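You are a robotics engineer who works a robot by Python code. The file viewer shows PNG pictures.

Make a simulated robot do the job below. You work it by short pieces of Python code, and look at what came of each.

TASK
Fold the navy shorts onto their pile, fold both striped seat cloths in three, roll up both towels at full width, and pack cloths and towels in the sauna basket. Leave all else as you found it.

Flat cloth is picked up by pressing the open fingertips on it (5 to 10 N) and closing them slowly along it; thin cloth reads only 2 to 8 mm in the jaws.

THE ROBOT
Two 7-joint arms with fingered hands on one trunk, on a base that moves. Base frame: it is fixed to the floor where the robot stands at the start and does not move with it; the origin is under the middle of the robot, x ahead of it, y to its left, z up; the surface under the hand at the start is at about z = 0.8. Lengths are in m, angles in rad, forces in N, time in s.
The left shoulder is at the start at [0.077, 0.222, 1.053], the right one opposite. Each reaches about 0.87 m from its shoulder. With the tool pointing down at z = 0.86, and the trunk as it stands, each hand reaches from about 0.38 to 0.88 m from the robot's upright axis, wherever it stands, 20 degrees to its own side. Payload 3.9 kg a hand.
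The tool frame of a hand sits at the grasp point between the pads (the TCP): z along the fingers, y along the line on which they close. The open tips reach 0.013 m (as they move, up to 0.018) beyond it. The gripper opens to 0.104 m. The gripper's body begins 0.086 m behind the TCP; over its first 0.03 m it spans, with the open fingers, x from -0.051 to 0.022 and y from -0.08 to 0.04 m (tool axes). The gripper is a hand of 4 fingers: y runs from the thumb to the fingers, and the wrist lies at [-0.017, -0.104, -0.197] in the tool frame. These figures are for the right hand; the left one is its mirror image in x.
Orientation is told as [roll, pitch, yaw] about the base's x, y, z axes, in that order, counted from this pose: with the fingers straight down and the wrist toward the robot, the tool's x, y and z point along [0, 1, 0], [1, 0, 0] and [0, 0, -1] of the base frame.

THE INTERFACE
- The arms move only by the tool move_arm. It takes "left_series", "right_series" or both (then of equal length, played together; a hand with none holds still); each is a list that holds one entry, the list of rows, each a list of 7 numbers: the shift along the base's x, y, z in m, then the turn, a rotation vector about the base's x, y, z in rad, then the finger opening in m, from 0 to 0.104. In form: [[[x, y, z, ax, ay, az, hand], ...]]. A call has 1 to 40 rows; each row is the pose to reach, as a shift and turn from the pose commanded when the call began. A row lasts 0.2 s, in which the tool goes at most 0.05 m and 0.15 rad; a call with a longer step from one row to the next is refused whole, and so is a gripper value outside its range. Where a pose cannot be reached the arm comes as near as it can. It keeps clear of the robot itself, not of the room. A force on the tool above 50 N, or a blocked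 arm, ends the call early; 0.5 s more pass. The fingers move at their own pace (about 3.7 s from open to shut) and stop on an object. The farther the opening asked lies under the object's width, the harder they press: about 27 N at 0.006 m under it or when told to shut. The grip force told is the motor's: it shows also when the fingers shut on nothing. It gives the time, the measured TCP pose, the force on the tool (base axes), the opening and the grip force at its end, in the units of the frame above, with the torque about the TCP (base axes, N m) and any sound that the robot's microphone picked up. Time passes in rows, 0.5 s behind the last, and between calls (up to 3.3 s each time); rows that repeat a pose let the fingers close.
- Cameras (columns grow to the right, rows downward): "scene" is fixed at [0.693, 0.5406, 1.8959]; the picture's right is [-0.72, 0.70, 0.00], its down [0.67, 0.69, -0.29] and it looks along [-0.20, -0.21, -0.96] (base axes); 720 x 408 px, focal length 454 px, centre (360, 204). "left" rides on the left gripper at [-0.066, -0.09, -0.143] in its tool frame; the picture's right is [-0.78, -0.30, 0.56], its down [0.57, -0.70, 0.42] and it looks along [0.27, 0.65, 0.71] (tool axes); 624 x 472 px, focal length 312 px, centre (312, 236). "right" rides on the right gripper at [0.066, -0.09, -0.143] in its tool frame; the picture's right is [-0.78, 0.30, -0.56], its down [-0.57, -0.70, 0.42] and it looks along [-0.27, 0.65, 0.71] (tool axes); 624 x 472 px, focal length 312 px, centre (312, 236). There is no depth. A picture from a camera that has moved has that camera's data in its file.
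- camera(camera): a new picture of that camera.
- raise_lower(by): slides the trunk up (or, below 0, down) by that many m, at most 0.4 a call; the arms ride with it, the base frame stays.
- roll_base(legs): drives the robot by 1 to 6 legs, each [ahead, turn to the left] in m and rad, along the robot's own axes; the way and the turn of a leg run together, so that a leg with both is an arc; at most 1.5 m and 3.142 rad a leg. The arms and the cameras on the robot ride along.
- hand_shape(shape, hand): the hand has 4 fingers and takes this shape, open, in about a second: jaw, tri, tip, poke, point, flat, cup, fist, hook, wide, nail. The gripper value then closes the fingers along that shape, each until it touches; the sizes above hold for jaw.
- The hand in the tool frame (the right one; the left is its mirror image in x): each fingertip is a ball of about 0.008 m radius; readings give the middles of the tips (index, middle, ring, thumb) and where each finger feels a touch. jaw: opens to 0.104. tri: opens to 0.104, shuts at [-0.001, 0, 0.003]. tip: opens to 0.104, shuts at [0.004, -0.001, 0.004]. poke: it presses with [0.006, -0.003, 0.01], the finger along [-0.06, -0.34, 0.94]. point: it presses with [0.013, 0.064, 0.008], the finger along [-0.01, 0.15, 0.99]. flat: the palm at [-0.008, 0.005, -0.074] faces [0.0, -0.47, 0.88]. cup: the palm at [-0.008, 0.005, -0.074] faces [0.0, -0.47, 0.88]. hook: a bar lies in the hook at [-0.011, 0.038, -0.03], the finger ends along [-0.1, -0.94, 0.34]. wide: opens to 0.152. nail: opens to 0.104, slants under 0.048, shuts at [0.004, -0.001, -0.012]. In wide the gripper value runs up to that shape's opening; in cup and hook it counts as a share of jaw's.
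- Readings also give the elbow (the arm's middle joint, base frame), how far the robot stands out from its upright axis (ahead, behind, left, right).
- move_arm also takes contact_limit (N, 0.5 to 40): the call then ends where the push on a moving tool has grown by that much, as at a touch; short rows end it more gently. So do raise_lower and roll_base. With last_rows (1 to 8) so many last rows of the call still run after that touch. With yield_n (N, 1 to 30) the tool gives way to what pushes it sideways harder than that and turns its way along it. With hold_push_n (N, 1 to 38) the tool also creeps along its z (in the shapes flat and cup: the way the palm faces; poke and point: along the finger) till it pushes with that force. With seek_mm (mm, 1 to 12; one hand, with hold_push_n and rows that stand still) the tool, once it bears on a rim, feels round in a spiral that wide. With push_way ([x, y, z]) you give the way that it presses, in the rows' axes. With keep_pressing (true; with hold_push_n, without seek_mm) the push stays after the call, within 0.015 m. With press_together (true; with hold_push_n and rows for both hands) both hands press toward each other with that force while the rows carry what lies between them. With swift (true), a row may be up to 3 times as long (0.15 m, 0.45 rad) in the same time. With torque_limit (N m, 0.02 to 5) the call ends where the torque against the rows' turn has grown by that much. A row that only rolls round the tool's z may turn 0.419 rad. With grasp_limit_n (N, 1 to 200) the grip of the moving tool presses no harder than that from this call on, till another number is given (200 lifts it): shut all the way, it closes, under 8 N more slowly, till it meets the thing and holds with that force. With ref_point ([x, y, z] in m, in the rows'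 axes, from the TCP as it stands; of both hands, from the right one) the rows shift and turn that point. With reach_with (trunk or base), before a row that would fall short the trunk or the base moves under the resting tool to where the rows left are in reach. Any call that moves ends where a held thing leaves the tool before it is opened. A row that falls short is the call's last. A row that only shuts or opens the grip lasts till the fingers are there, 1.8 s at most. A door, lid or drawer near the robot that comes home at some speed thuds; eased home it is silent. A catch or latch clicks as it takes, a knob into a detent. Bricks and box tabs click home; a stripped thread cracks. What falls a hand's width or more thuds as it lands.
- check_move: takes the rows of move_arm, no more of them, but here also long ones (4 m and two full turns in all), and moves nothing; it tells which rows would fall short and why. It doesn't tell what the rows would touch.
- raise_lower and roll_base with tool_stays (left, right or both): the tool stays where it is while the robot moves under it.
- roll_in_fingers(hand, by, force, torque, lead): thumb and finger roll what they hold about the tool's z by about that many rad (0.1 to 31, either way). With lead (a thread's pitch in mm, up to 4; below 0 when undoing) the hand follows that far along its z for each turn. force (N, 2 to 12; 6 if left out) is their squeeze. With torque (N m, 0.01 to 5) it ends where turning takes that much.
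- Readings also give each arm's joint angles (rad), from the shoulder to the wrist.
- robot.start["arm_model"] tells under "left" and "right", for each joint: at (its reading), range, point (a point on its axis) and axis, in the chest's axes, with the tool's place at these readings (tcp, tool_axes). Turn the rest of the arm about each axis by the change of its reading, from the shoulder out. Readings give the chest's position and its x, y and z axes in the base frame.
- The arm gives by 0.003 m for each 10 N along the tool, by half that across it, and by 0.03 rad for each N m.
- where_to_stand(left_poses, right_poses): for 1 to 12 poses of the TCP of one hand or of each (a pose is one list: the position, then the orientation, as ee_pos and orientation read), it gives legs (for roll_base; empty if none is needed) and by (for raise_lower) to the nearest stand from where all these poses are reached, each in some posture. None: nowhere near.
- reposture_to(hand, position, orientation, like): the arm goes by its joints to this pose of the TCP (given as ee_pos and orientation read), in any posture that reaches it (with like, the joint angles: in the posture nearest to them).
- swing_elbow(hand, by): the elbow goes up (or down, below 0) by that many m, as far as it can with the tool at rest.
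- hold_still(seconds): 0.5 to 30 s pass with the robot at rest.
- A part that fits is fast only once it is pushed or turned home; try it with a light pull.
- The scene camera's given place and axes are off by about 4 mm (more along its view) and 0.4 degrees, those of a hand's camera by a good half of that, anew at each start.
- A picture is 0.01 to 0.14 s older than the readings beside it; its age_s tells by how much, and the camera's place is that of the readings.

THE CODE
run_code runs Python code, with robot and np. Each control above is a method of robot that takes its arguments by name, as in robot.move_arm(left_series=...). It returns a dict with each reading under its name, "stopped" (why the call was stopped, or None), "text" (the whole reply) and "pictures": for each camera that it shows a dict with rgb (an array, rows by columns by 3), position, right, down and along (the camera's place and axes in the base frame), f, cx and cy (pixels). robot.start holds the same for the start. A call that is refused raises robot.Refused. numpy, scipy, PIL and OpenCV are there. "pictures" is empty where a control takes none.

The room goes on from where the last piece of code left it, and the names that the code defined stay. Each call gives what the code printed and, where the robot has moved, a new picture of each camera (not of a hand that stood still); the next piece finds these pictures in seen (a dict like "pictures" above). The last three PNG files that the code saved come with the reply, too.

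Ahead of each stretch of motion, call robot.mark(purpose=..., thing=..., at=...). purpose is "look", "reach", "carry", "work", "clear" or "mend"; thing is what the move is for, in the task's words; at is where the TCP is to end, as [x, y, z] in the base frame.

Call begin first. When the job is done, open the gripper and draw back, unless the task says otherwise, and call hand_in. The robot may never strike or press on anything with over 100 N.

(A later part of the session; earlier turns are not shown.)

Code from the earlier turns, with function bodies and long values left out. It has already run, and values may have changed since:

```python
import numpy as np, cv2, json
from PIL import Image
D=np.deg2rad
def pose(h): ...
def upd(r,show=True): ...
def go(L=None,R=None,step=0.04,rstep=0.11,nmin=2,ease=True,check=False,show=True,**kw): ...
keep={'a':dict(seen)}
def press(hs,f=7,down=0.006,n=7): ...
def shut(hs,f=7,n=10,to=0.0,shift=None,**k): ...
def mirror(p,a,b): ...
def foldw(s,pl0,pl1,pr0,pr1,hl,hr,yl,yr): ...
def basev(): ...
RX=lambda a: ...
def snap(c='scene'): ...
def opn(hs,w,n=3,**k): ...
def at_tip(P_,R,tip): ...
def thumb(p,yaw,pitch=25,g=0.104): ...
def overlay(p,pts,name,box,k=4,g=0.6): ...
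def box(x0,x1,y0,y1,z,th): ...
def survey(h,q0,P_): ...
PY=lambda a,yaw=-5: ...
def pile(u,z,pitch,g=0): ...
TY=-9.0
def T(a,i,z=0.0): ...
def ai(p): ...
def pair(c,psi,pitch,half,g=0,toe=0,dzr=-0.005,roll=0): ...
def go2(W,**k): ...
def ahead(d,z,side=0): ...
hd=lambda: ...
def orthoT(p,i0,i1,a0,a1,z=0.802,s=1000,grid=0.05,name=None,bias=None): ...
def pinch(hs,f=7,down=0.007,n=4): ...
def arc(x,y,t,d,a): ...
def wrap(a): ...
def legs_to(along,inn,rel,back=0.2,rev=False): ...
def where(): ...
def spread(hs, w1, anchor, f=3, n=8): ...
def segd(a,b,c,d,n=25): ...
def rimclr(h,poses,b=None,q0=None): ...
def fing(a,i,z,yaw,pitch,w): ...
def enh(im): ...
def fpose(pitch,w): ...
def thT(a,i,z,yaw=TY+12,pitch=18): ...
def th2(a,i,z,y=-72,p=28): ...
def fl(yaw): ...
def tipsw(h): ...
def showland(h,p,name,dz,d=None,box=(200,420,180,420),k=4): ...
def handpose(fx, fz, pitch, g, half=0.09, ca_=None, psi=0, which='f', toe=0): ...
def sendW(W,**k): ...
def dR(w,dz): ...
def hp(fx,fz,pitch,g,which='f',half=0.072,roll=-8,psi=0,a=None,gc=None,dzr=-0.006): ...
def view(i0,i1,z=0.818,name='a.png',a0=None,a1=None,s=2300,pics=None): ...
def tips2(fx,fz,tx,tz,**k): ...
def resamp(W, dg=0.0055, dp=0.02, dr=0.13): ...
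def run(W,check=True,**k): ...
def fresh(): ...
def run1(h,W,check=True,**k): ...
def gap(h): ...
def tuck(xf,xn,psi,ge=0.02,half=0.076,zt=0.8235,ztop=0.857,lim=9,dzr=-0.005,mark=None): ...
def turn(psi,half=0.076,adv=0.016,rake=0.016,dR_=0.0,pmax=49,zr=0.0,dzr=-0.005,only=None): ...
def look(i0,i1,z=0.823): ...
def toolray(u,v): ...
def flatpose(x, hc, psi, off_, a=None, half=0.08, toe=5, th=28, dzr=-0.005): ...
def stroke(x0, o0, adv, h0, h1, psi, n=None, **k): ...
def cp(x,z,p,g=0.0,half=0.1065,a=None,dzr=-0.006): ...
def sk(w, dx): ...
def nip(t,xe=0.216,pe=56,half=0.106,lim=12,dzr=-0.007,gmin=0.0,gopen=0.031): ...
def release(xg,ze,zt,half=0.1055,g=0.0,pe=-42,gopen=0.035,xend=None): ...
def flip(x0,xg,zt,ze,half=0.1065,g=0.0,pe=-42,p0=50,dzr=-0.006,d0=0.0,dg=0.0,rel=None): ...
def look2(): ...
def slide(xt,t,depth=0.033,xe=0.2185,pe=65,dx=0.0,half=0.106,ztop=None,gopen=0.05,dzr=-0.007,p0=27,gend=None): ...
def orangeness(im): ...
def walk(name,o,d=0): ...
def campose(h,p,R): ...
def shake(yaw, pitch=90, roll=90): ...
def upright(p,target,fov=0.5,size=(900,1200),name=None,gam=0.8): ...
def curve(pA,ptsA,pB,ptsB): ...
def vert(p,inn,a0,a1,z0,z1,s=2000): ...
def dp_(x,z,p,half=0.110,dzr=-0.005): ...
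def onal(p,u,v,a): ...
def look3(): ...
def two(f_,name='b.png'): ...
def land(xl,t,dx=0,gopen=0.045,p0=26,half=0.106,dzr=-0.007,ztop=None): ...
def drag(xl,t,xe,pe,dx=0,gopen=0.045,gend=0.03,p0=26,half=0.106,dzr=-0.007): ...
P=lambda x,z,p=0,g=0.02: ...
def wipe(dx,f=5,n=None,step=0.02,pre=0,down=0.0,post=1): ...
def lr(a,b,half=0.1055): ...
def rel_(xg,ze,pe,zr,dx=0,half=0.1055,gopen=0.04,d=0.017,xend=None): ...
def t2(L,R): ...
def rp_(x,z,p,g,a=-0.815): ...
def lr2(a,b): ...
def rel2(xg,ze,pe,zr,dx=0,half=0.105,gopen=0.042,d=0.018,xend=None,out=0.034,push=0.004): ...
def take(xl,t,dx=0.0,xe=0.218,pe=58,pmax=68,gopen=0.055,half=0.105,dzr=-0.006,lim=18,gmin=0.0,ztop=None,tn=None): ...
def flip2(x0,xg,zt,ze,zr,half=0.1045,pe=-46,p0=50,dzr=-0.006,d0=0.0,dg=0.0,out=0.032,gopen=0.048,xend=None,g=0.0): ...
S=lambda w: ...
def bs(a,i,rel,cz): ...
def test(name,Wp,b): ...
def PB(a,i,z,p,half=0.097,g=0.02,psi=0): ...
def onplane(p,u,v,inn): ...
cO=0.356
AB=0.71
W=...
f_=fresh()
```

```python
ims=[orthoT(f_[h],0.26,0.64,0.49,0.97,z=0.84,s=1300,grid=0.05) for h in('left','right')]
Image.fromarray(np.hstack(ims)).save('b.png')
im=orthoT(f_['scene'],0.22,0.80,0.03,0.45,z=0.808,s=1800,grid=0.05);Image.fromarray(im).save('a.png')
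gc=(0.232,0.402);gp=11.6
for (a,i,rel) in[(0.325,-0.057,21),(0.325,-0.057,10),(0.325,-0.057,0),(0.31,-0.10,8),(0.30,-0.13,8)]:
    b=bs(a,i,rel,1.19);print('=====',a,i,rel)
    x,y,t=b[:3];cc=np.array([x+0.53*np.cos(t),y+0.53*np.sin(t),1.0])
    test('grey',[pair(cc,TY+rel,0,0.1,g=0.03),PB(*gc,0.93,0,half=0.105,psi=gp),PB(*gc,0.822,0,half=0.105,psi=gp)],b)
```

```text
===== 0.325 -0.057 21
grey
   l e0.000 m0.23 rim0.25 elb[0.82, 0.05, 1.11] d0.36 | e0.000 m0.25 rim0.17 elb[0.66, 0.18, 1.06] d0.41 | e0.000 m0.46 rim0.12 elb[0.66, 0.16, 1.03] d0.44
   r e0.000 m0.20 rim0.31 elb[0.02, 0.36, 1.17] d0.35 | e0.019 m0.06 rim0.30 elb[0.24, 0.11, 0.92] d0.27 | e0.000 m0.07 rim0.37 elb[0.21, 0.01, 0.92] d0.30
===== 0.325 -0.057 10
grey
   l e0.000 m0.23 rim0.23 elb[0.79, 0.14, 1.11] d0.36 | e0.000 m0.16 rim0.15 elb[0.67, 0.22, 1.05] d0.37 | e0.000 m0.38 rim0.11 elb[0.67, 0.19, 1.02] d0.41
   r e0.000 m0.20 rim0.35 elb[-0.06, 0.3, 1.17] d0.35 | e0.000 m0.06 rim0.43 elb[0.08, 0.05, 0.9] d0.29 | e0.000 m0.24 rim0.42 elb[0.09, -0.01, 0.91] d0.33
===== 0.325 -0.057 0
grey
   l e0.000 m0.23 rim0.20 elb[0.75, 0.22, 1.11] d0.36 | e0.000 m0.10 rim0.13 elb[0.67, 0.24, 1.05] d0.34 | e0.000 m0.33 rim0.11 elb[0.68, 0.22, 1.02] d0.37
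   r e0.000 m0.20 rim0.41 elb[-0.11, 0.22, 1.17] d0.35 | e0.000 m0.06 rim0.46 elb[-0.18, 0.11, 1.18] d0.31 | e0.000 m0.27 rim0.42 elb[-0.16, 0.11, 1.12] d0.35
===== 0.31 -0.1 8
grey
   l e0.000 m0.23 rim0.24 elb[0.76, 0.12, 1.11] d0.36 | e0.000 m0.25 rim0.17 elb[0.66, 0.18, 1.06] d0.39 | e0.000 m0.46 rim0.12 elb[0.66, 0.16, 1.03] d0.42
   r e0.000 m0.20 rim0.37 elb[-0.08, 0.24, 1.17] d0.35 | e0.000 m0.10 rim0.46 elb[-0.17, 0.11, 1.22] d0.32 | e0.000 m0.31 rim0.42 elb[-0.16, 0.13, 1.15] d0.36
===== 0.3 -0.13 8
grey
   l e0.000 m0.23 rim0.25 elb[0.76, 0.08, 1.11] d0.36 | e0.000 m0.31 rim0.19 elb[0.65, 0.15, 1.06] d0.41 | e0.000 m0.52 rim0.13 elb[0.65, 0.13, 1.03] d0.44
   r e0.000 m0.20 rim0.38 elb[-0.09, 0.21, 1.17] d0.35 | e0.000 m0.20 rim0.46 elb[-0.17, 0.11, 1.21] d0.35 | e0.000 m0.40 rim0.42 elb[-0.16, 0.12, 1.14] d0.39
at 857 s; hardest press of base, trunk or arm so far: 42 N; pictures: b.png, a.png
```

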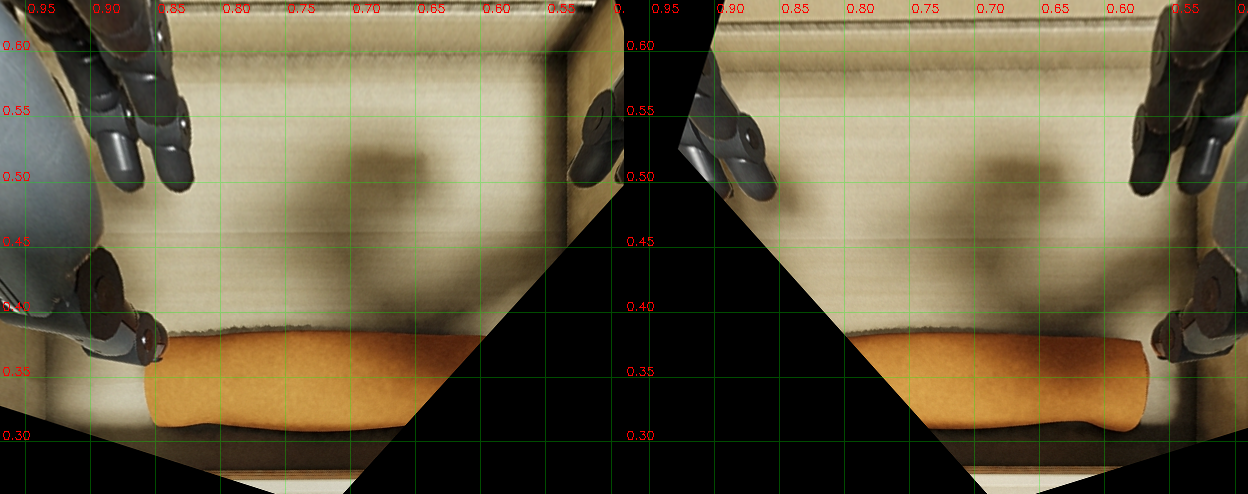

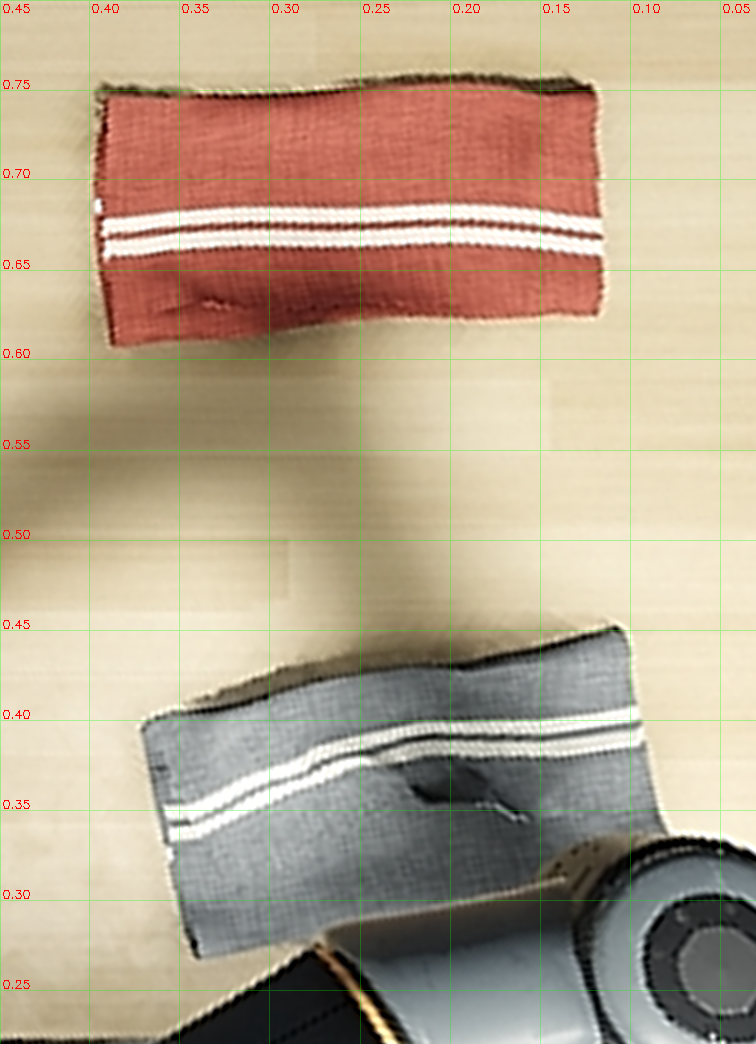

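```python
THING='grey seat cloth'
tgt=PB(*gc,0.825,0,half=0.105,psi=gp,g=0.034)
robot.mark(purpose='reach',thing='grey seat cloth',at=[float(x) for x in tgt[0][0]])
r=upd(robot.roll_base(legs=[[-0.05,float(D(-17))]]),False);where();print(ai(pose('left')[0]),ai(pose('right')[0]))
W=[PB(0.40,0.425,0.985,0,half=0.10,psi=-2,g=0.045),PB(0.28,0.41,0.955,0,half=0.104,psi=8,g=0.036),PB(gc[0],gc[1],0.895,0,half=0.105,psi=gp,g=0.034)]
test('way',W+[tgt],basev())
go2(W,step=0.035,check='only')
```

```text
base [ 0.316 -0.11 ] rel 3.9 chest 1.1919 elbows [0.822 0.031 1.165] [0.119 0.278 1.135]
[0.64  0.444 0.972] [0.454 0.388 0.967]
way
   l e0.000 m0.26 rim0.24 elb[0.78, 0.1, 1.12] d0.37 | e0.000 m0.30 rim0.19 elb[0.7, 0.17, 1.07] d0.37 | e0.000 m0.30 rim0.16 elb[0.66, 0.17, 1.04] d0.39 | e0.000 m0.44 rim0.12 elb[0.66, 0.16, 1.02] d0.42
   r e0.000 m0.29 rim0.34 elb[-0.05, 0.23, 1.16] d0.37 | e0.000 m0.16 rim0.43 elb[-0.15, 0.14, 1.19] d0.34 | e0.000 m0.23 rim0.45 elb[-0.16, 0.11, 1.19] d0.35 | e0.000 m0.38 rim0.42 elb[-0.16, 0.11, 1.14] d0.38
CHECK 12 every row is in reach
at 859 s; hardest press of base, trunk or arm so far: 42 N; pictures: scene, right, left
```

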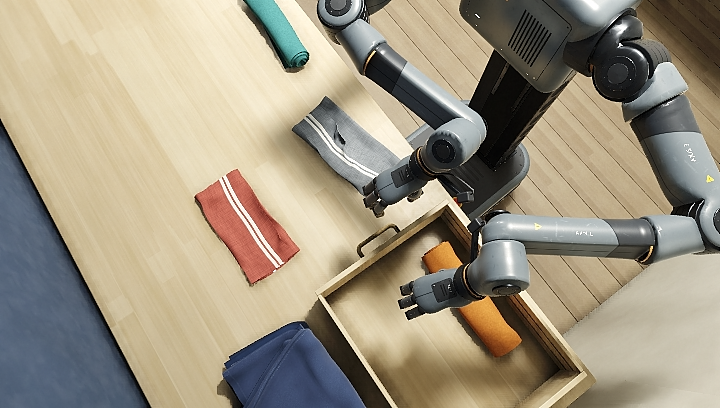

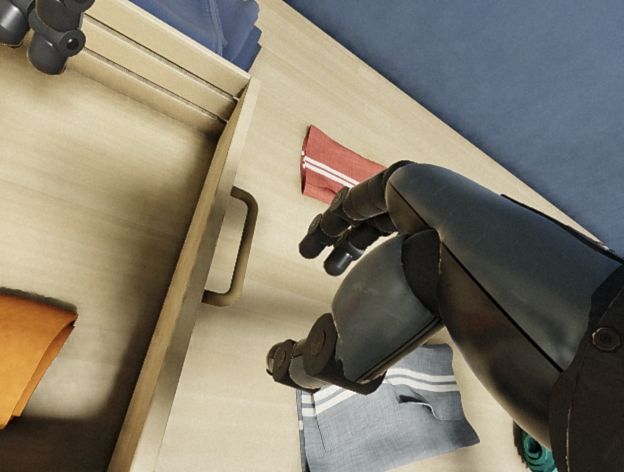

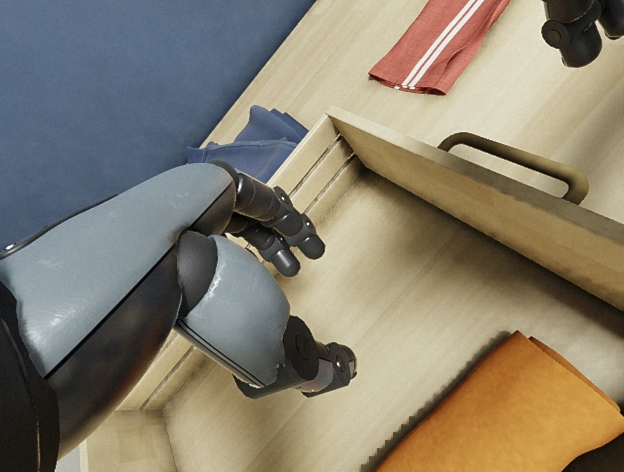

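```python
f_=fresh()
def zz(p,box,k=5,g=0.8):
    u0,u1,v0,v1=box;im=((p['rgb'][v0:v1,u0:u1]/255.)**g*255).astype(np.uint8)
    return np.array(Image.fromarray(im).resize(((u1-u0)*k,(v1-v0)*k),Image.BICUBIC))
Image.fromarray(np.hstack([zz(f_['left'],(424,624,300,472),4),zz(f_['right'],(0,130,270,442),4),zz(f_['scene'],(410,539,230,402),4)])).save('a.png')
Image.fromarray(np.hstack([zz(f_['left'],(360,470,20,120),7),zz(f_['right'],(285,395,115,215),7)])).save('b.png')
Image.fromarray(zz(f_['right'],(280,500,332,472),6)).save('c.png')
```

```text
at 859 s; hardest press of base, trunk or arm so far: 42 N; pictures: a.png, b.png, c.png
```

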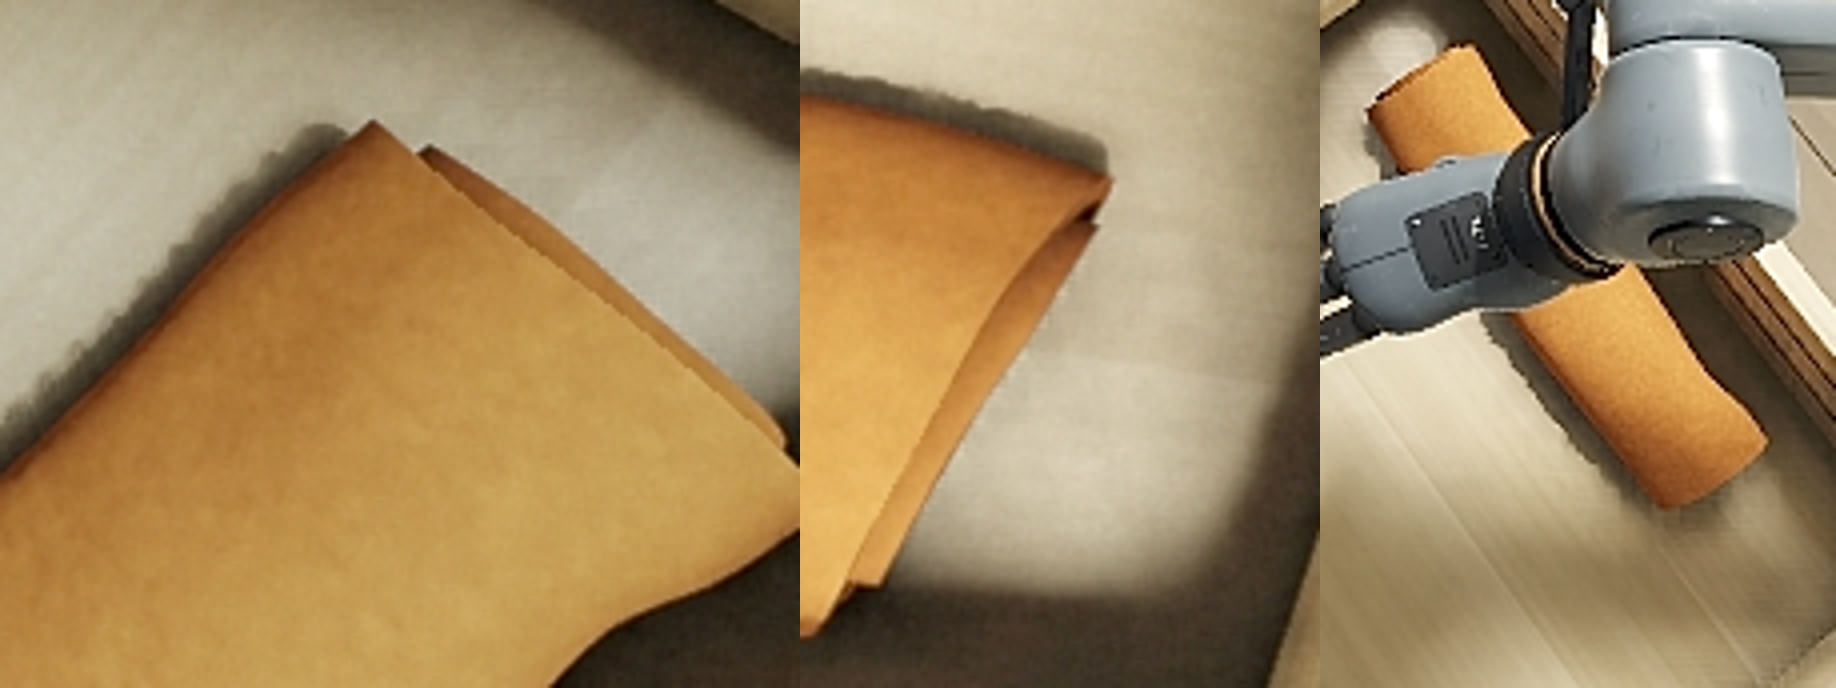

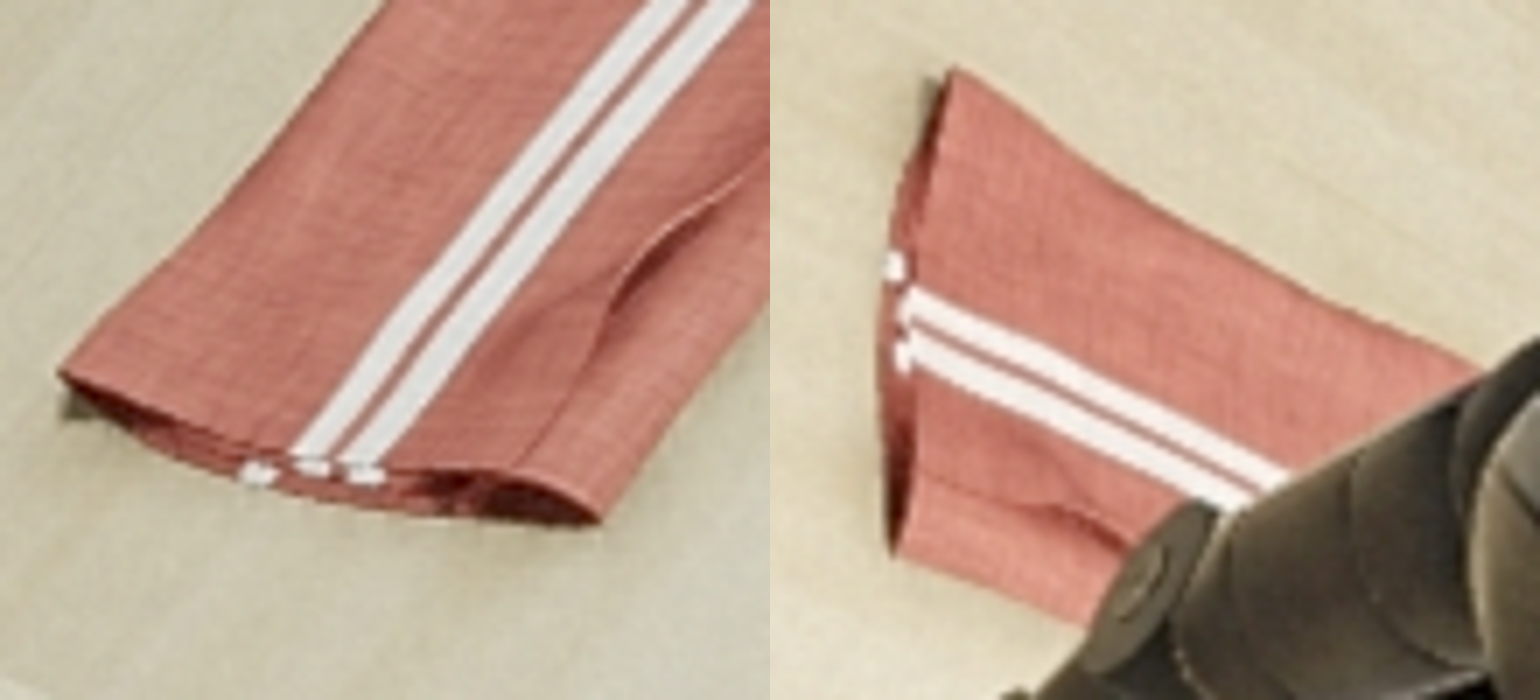

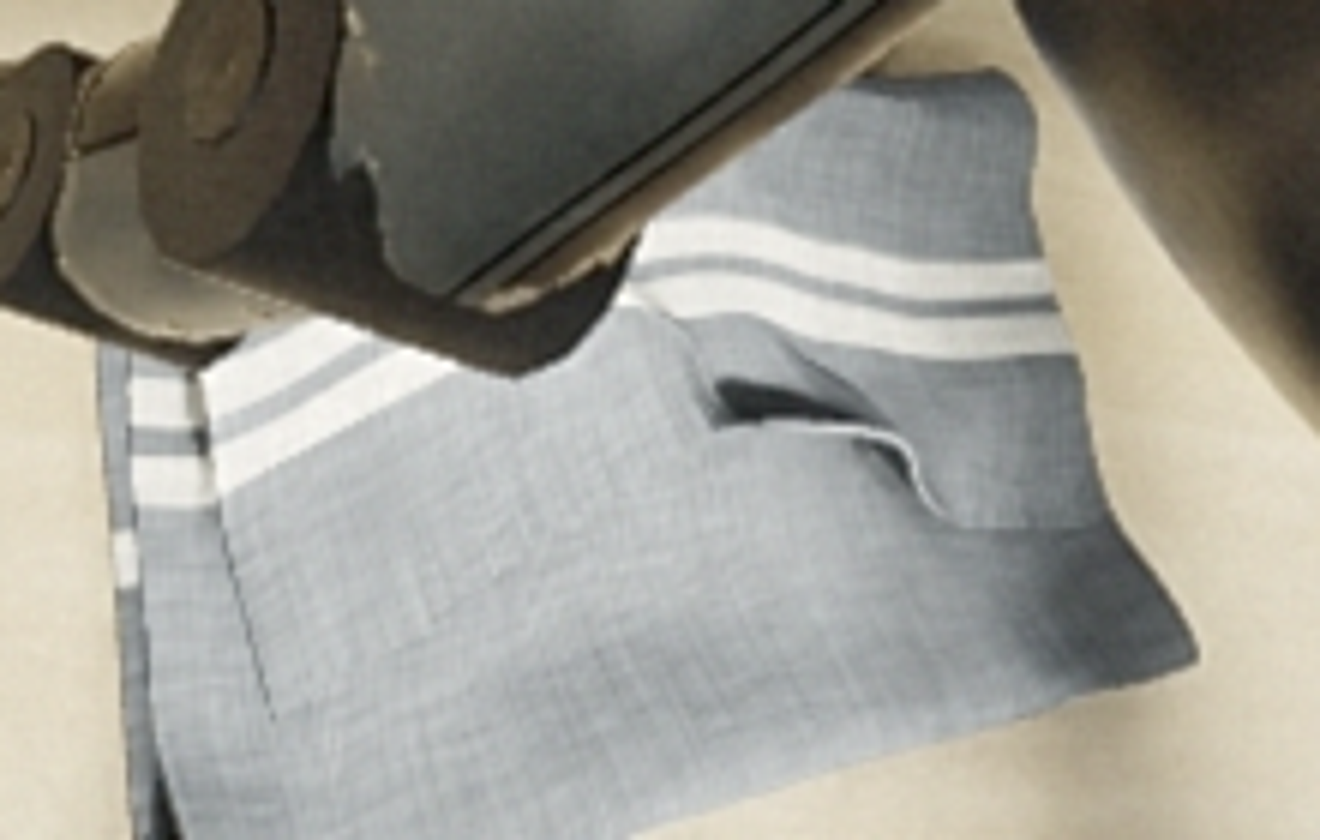

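```python
W=[PB(0.40,0.425,0.985,0,half=0.10,psi=-2,g=0.045),PB(0.28,0.41,0.955,0,half=0.104,psi=8,g=0.036),PB(gc[0],gc[1],0.895,0,half=0.105,psi=gp,g=0.034)]
r=go2(W,step=0.035,check=True);where()
f_=fresh();two(f_,'b.png')
ims=[orthoT(f_[h],0.24,0.48,0.05,0.40,z=z,s=2500,grid=0.02) for h,z in(('left',0.815),('right',0.809))]
Image.fromarray(np.hstack(ims)).save('a.png')
```

```text
t 862.5 stopped: None base [-0.0591, 0.3288, -0.089] chest z 1.1916
  left [0.4293, 0.2723, 0.8948] [0. 0. 3.] F [0.0, -0.2, 0.3] w 0.0353 g 0.0
  right [0.4379, 0.063, 0.8895] [ 0. -0.  3.] F [0.8, 0.8, -0.5] w 0.0355 g 0.0
base [ 0.316 -0.11 ] rel 3.9 chest 1.1916 elbows [0.661 0.174 1.038] [-0.165  0.111  1.193]
at 863 s; hardest press of base, trunk or arm so far: 42 N; pictures: scene, right, left, b.png, a.png
```

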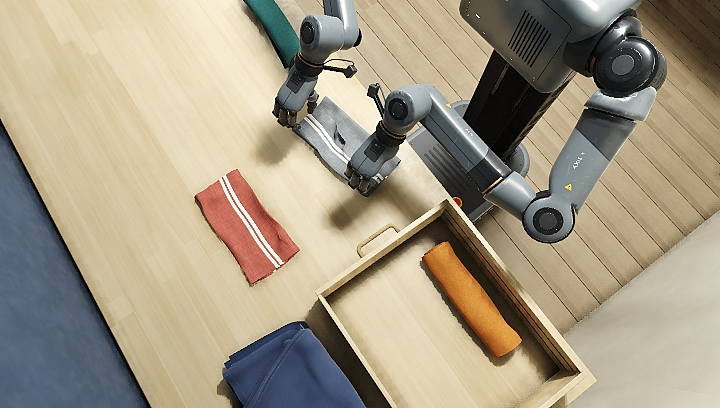

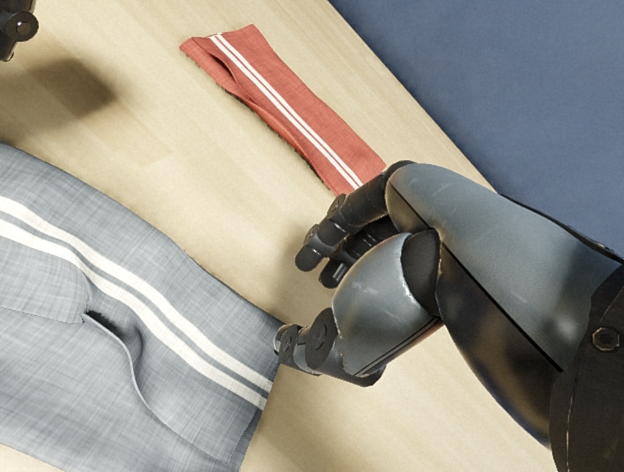

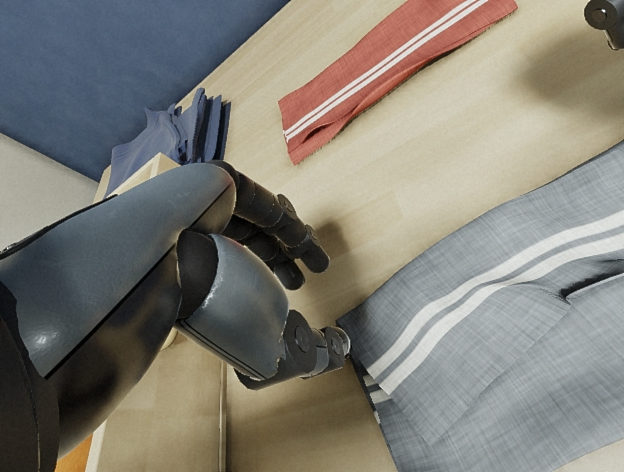

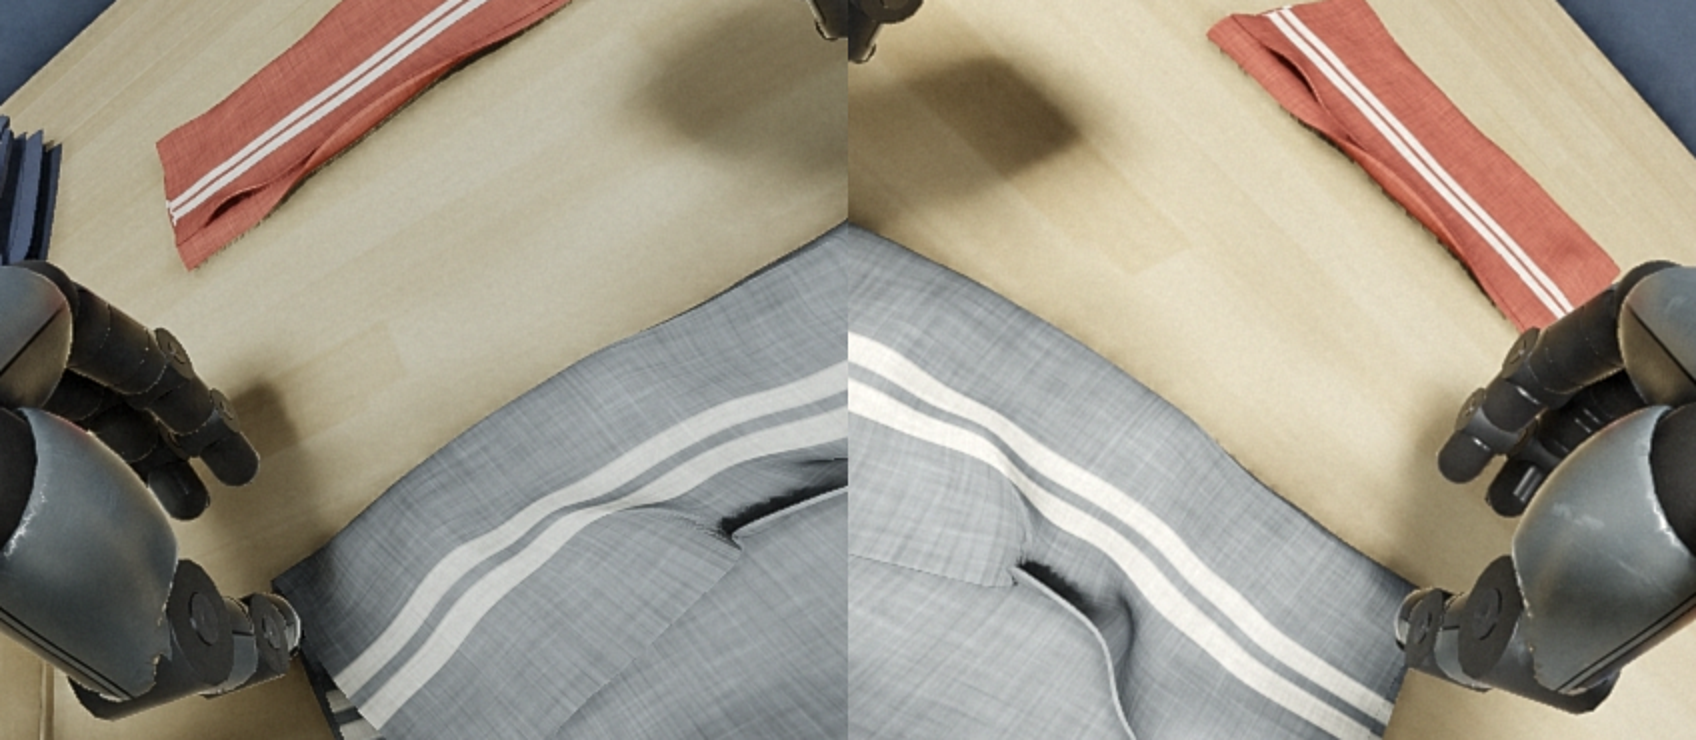

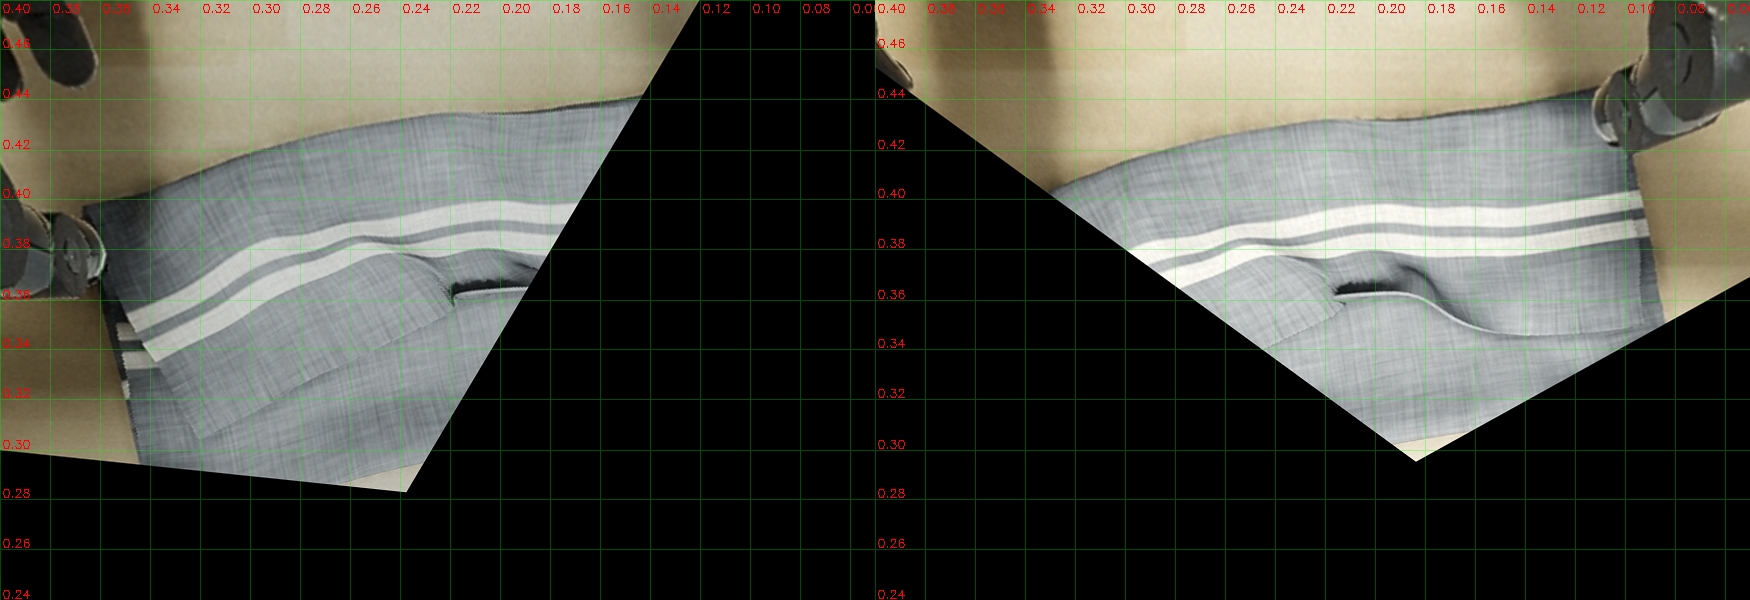

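```python
p0=robot.start['pictures']['scene']
im=orthoT(p0,0.2,1.0,-0.1,0.55,z=0.803,s=1300,grid=0.05);Image.fromarray(im).save('a.png')
ims=[orthoT(f_[h],0.58,0.80,0.08,0.43,z=z,s=2500,grid=0.02) for h,z in(('left',0.815),('right',0.809))]
Image.fromarray(np.hstack(ims)).save('b.png')
print(list(keep.keys()) if isinstance(keep,dict) else keep)
```

```text
['a', 'b', 'c', 'pile', 'd', 'e', 'o1', 'o2', 'o3', 'o4', 'o5', 'o6', 'o7', 'o8', 'pk']
at 863 s; hardest press of base, trunk or arm so far: 42 N; pictures: a.png, b.png
```

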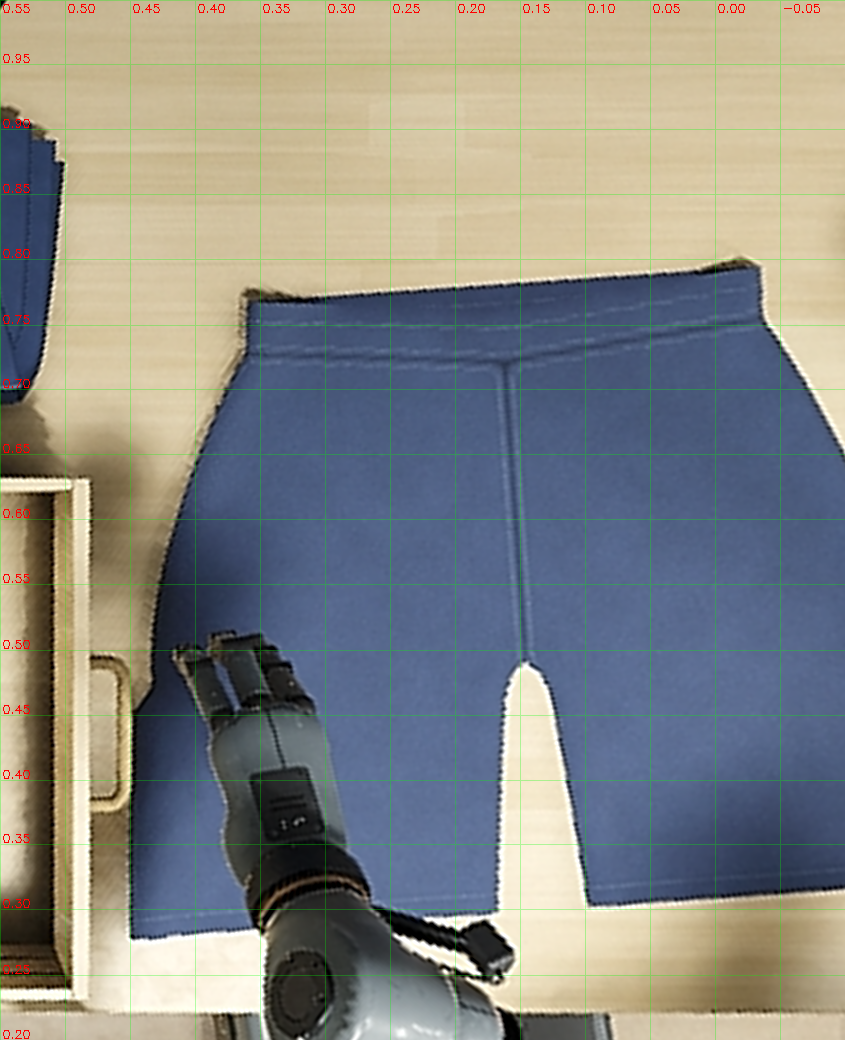

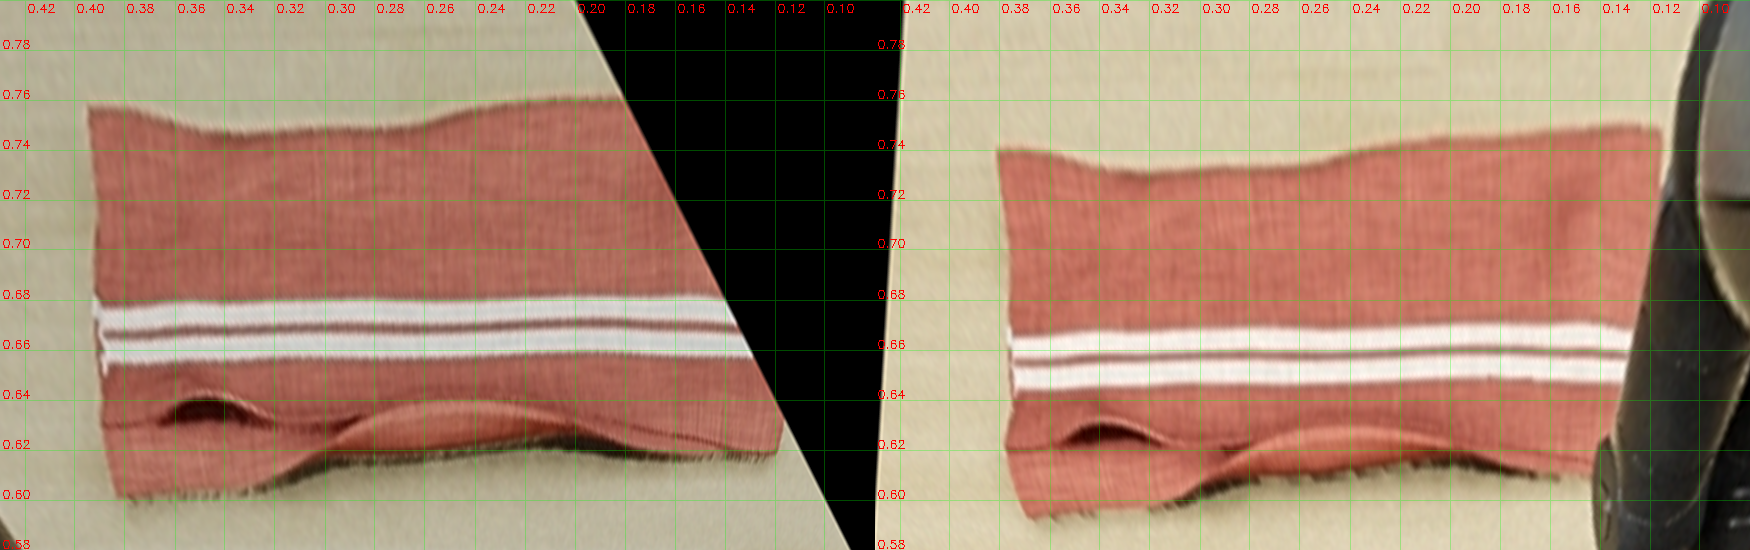

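```python
ims=[]
for k in ['a','b','c','d','e']:
    v=keep[k];print(k,type(v),list(v.keys())[:8] if isinstance(v,dict) else None)
    if isinstance(v,dict):
        ps=[v] if 'rgb' in v else [x for x in v.values() if isinstance(x,dict) and 'rgb' in x]
        for p in ps:ims.append(np.array(Image.fromarray(p['rgb']).resize((480,320))))
for c,p in robot.start['pictures'].items():ims.append(np.array(Image.fromarray(p['rgb']).resize((480,320))))
while len(ims)%4:ims.append(np.zeros_like(ims[0]))
Image.fromarray(np.vstack([np.hstack(ims[i:i+4]) for i in range(0,len(ims),4)])).save('a.png')
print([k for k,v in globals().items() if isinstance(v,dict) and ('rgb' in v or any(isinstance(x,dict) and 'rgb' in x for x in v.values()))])
```

```text
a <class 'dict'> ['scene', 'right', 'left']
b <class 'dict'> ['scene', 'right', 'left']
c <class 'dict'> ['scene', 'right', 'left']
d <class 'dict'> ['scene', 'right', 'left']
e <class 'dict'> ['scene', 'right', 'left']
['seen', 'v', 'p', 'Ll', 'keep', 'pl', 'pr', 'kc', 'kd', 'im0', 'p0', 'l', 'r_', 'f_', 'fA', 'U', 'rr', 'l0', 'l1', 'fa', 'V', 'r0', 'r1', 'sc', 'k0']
at 863 s; hardest press of base, trunk or arm so far: 42 N; pictures: a.png
```

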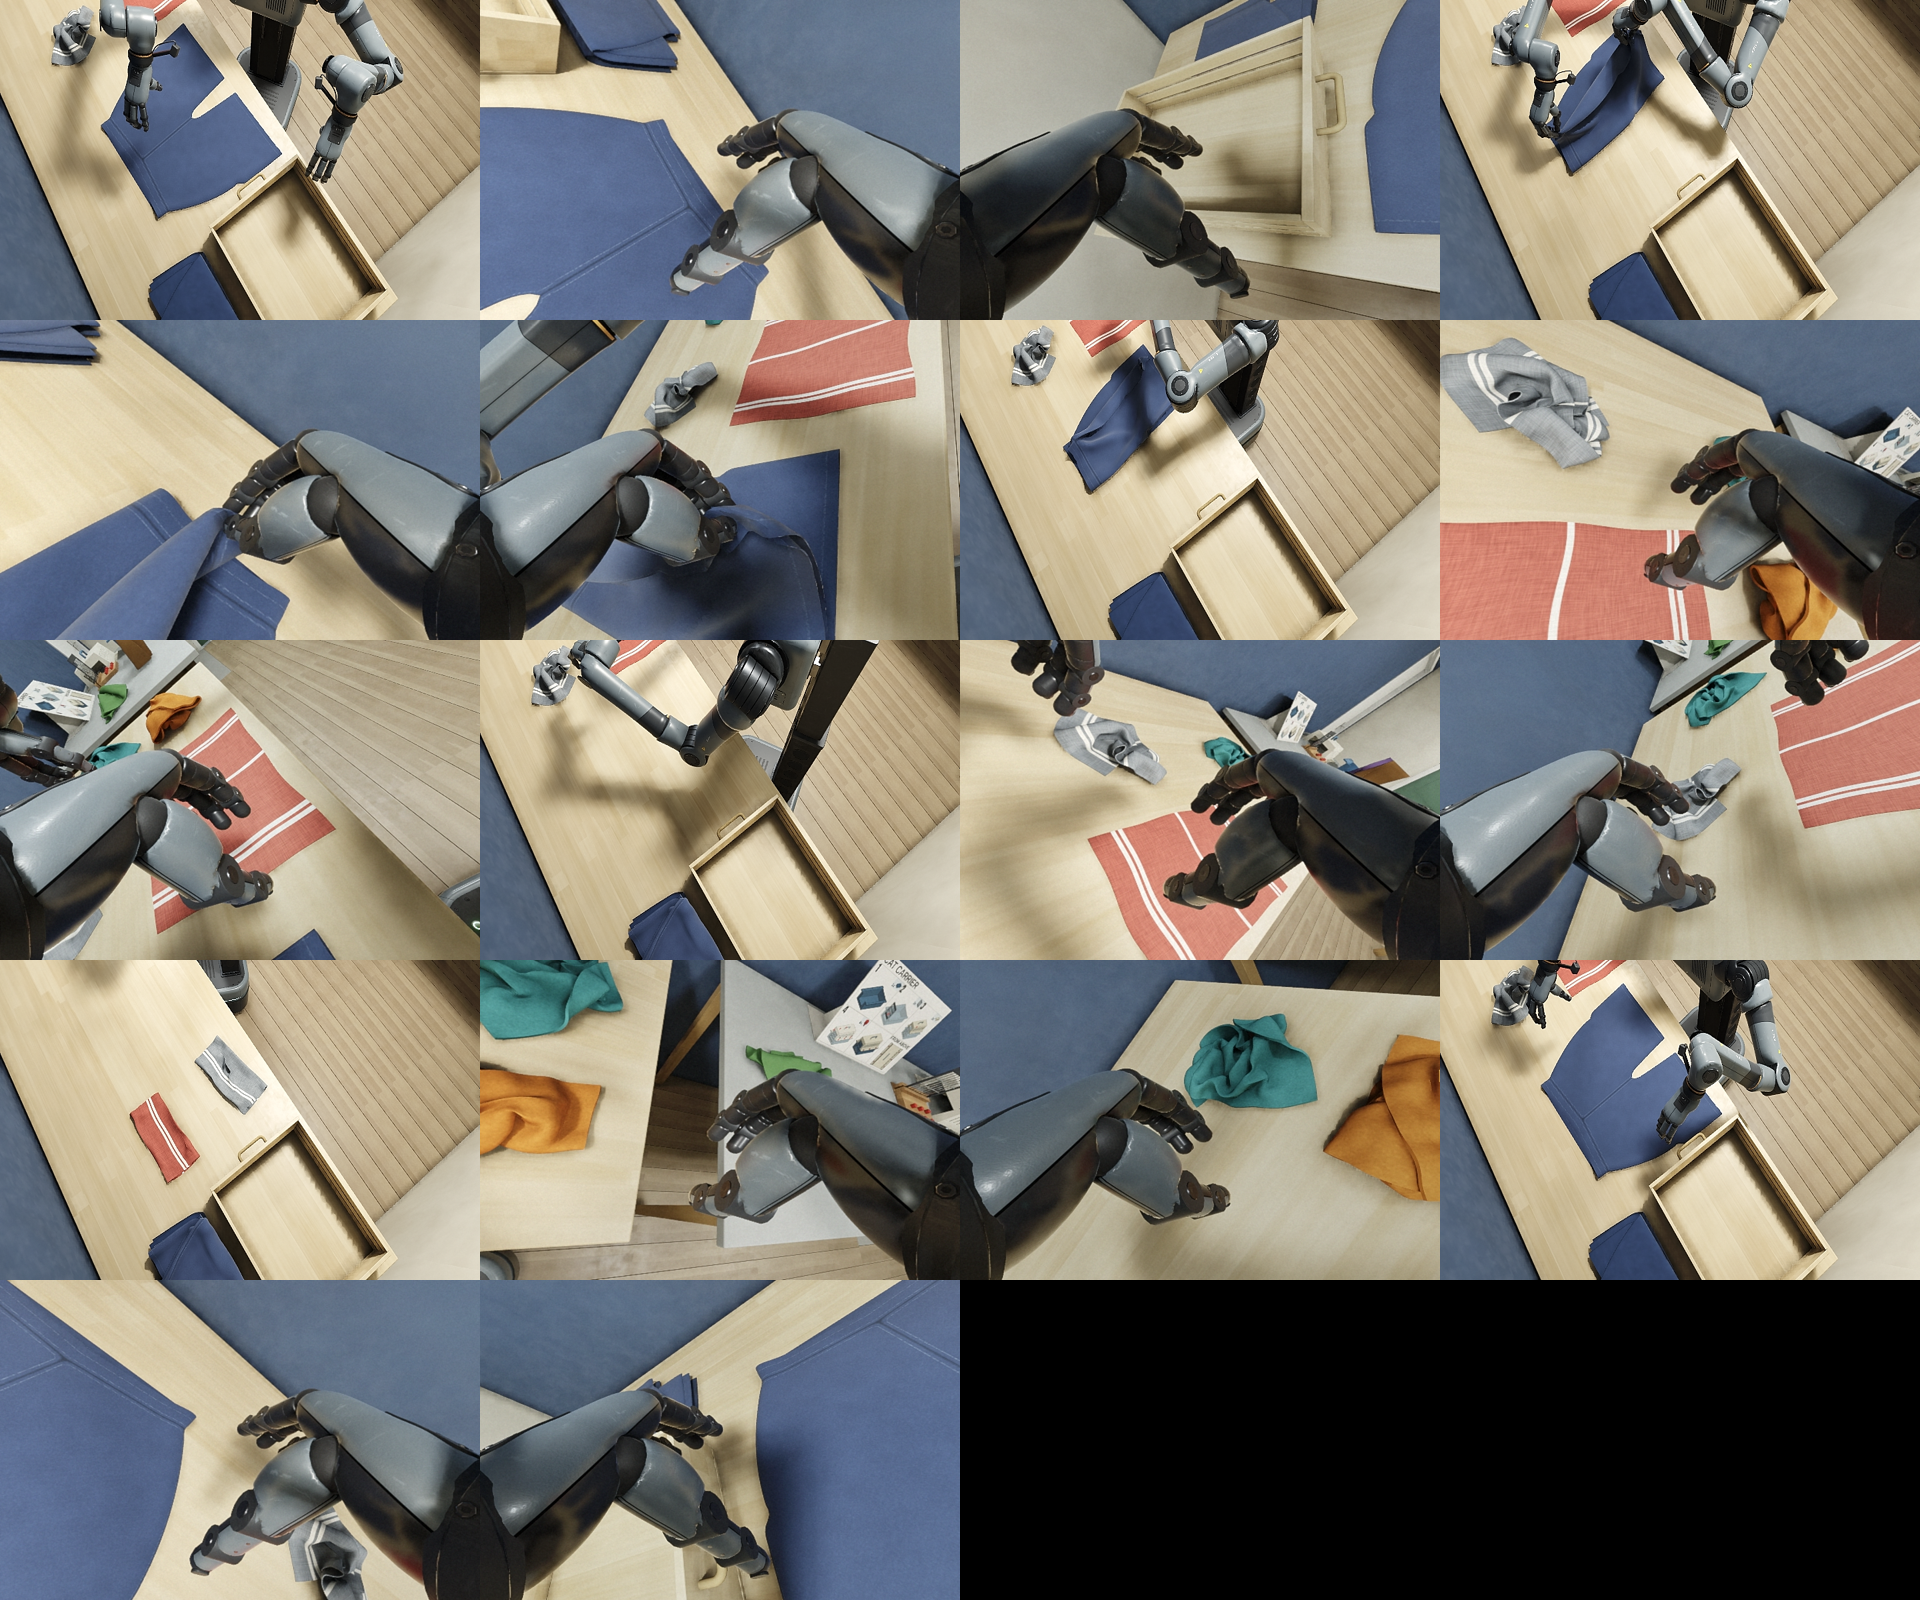

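```python
ims=[orthoT(keep[k][h],0.22,0.66,-0.68,-0.12,z=z,s=1500,grid=0.05) for k,h,z in(('b','left',0.808),('c','left',0.808),('d','left',0.808),('d','right',0.802))]
Image.fromarray(np.vstack([np.hstack(ims[:2]),np.hstack(ims[2:])])).save('a.png')
```

```text
at 863 s; hardest press of base, trunk or arm so far: 42 N; pictures: a.png
```

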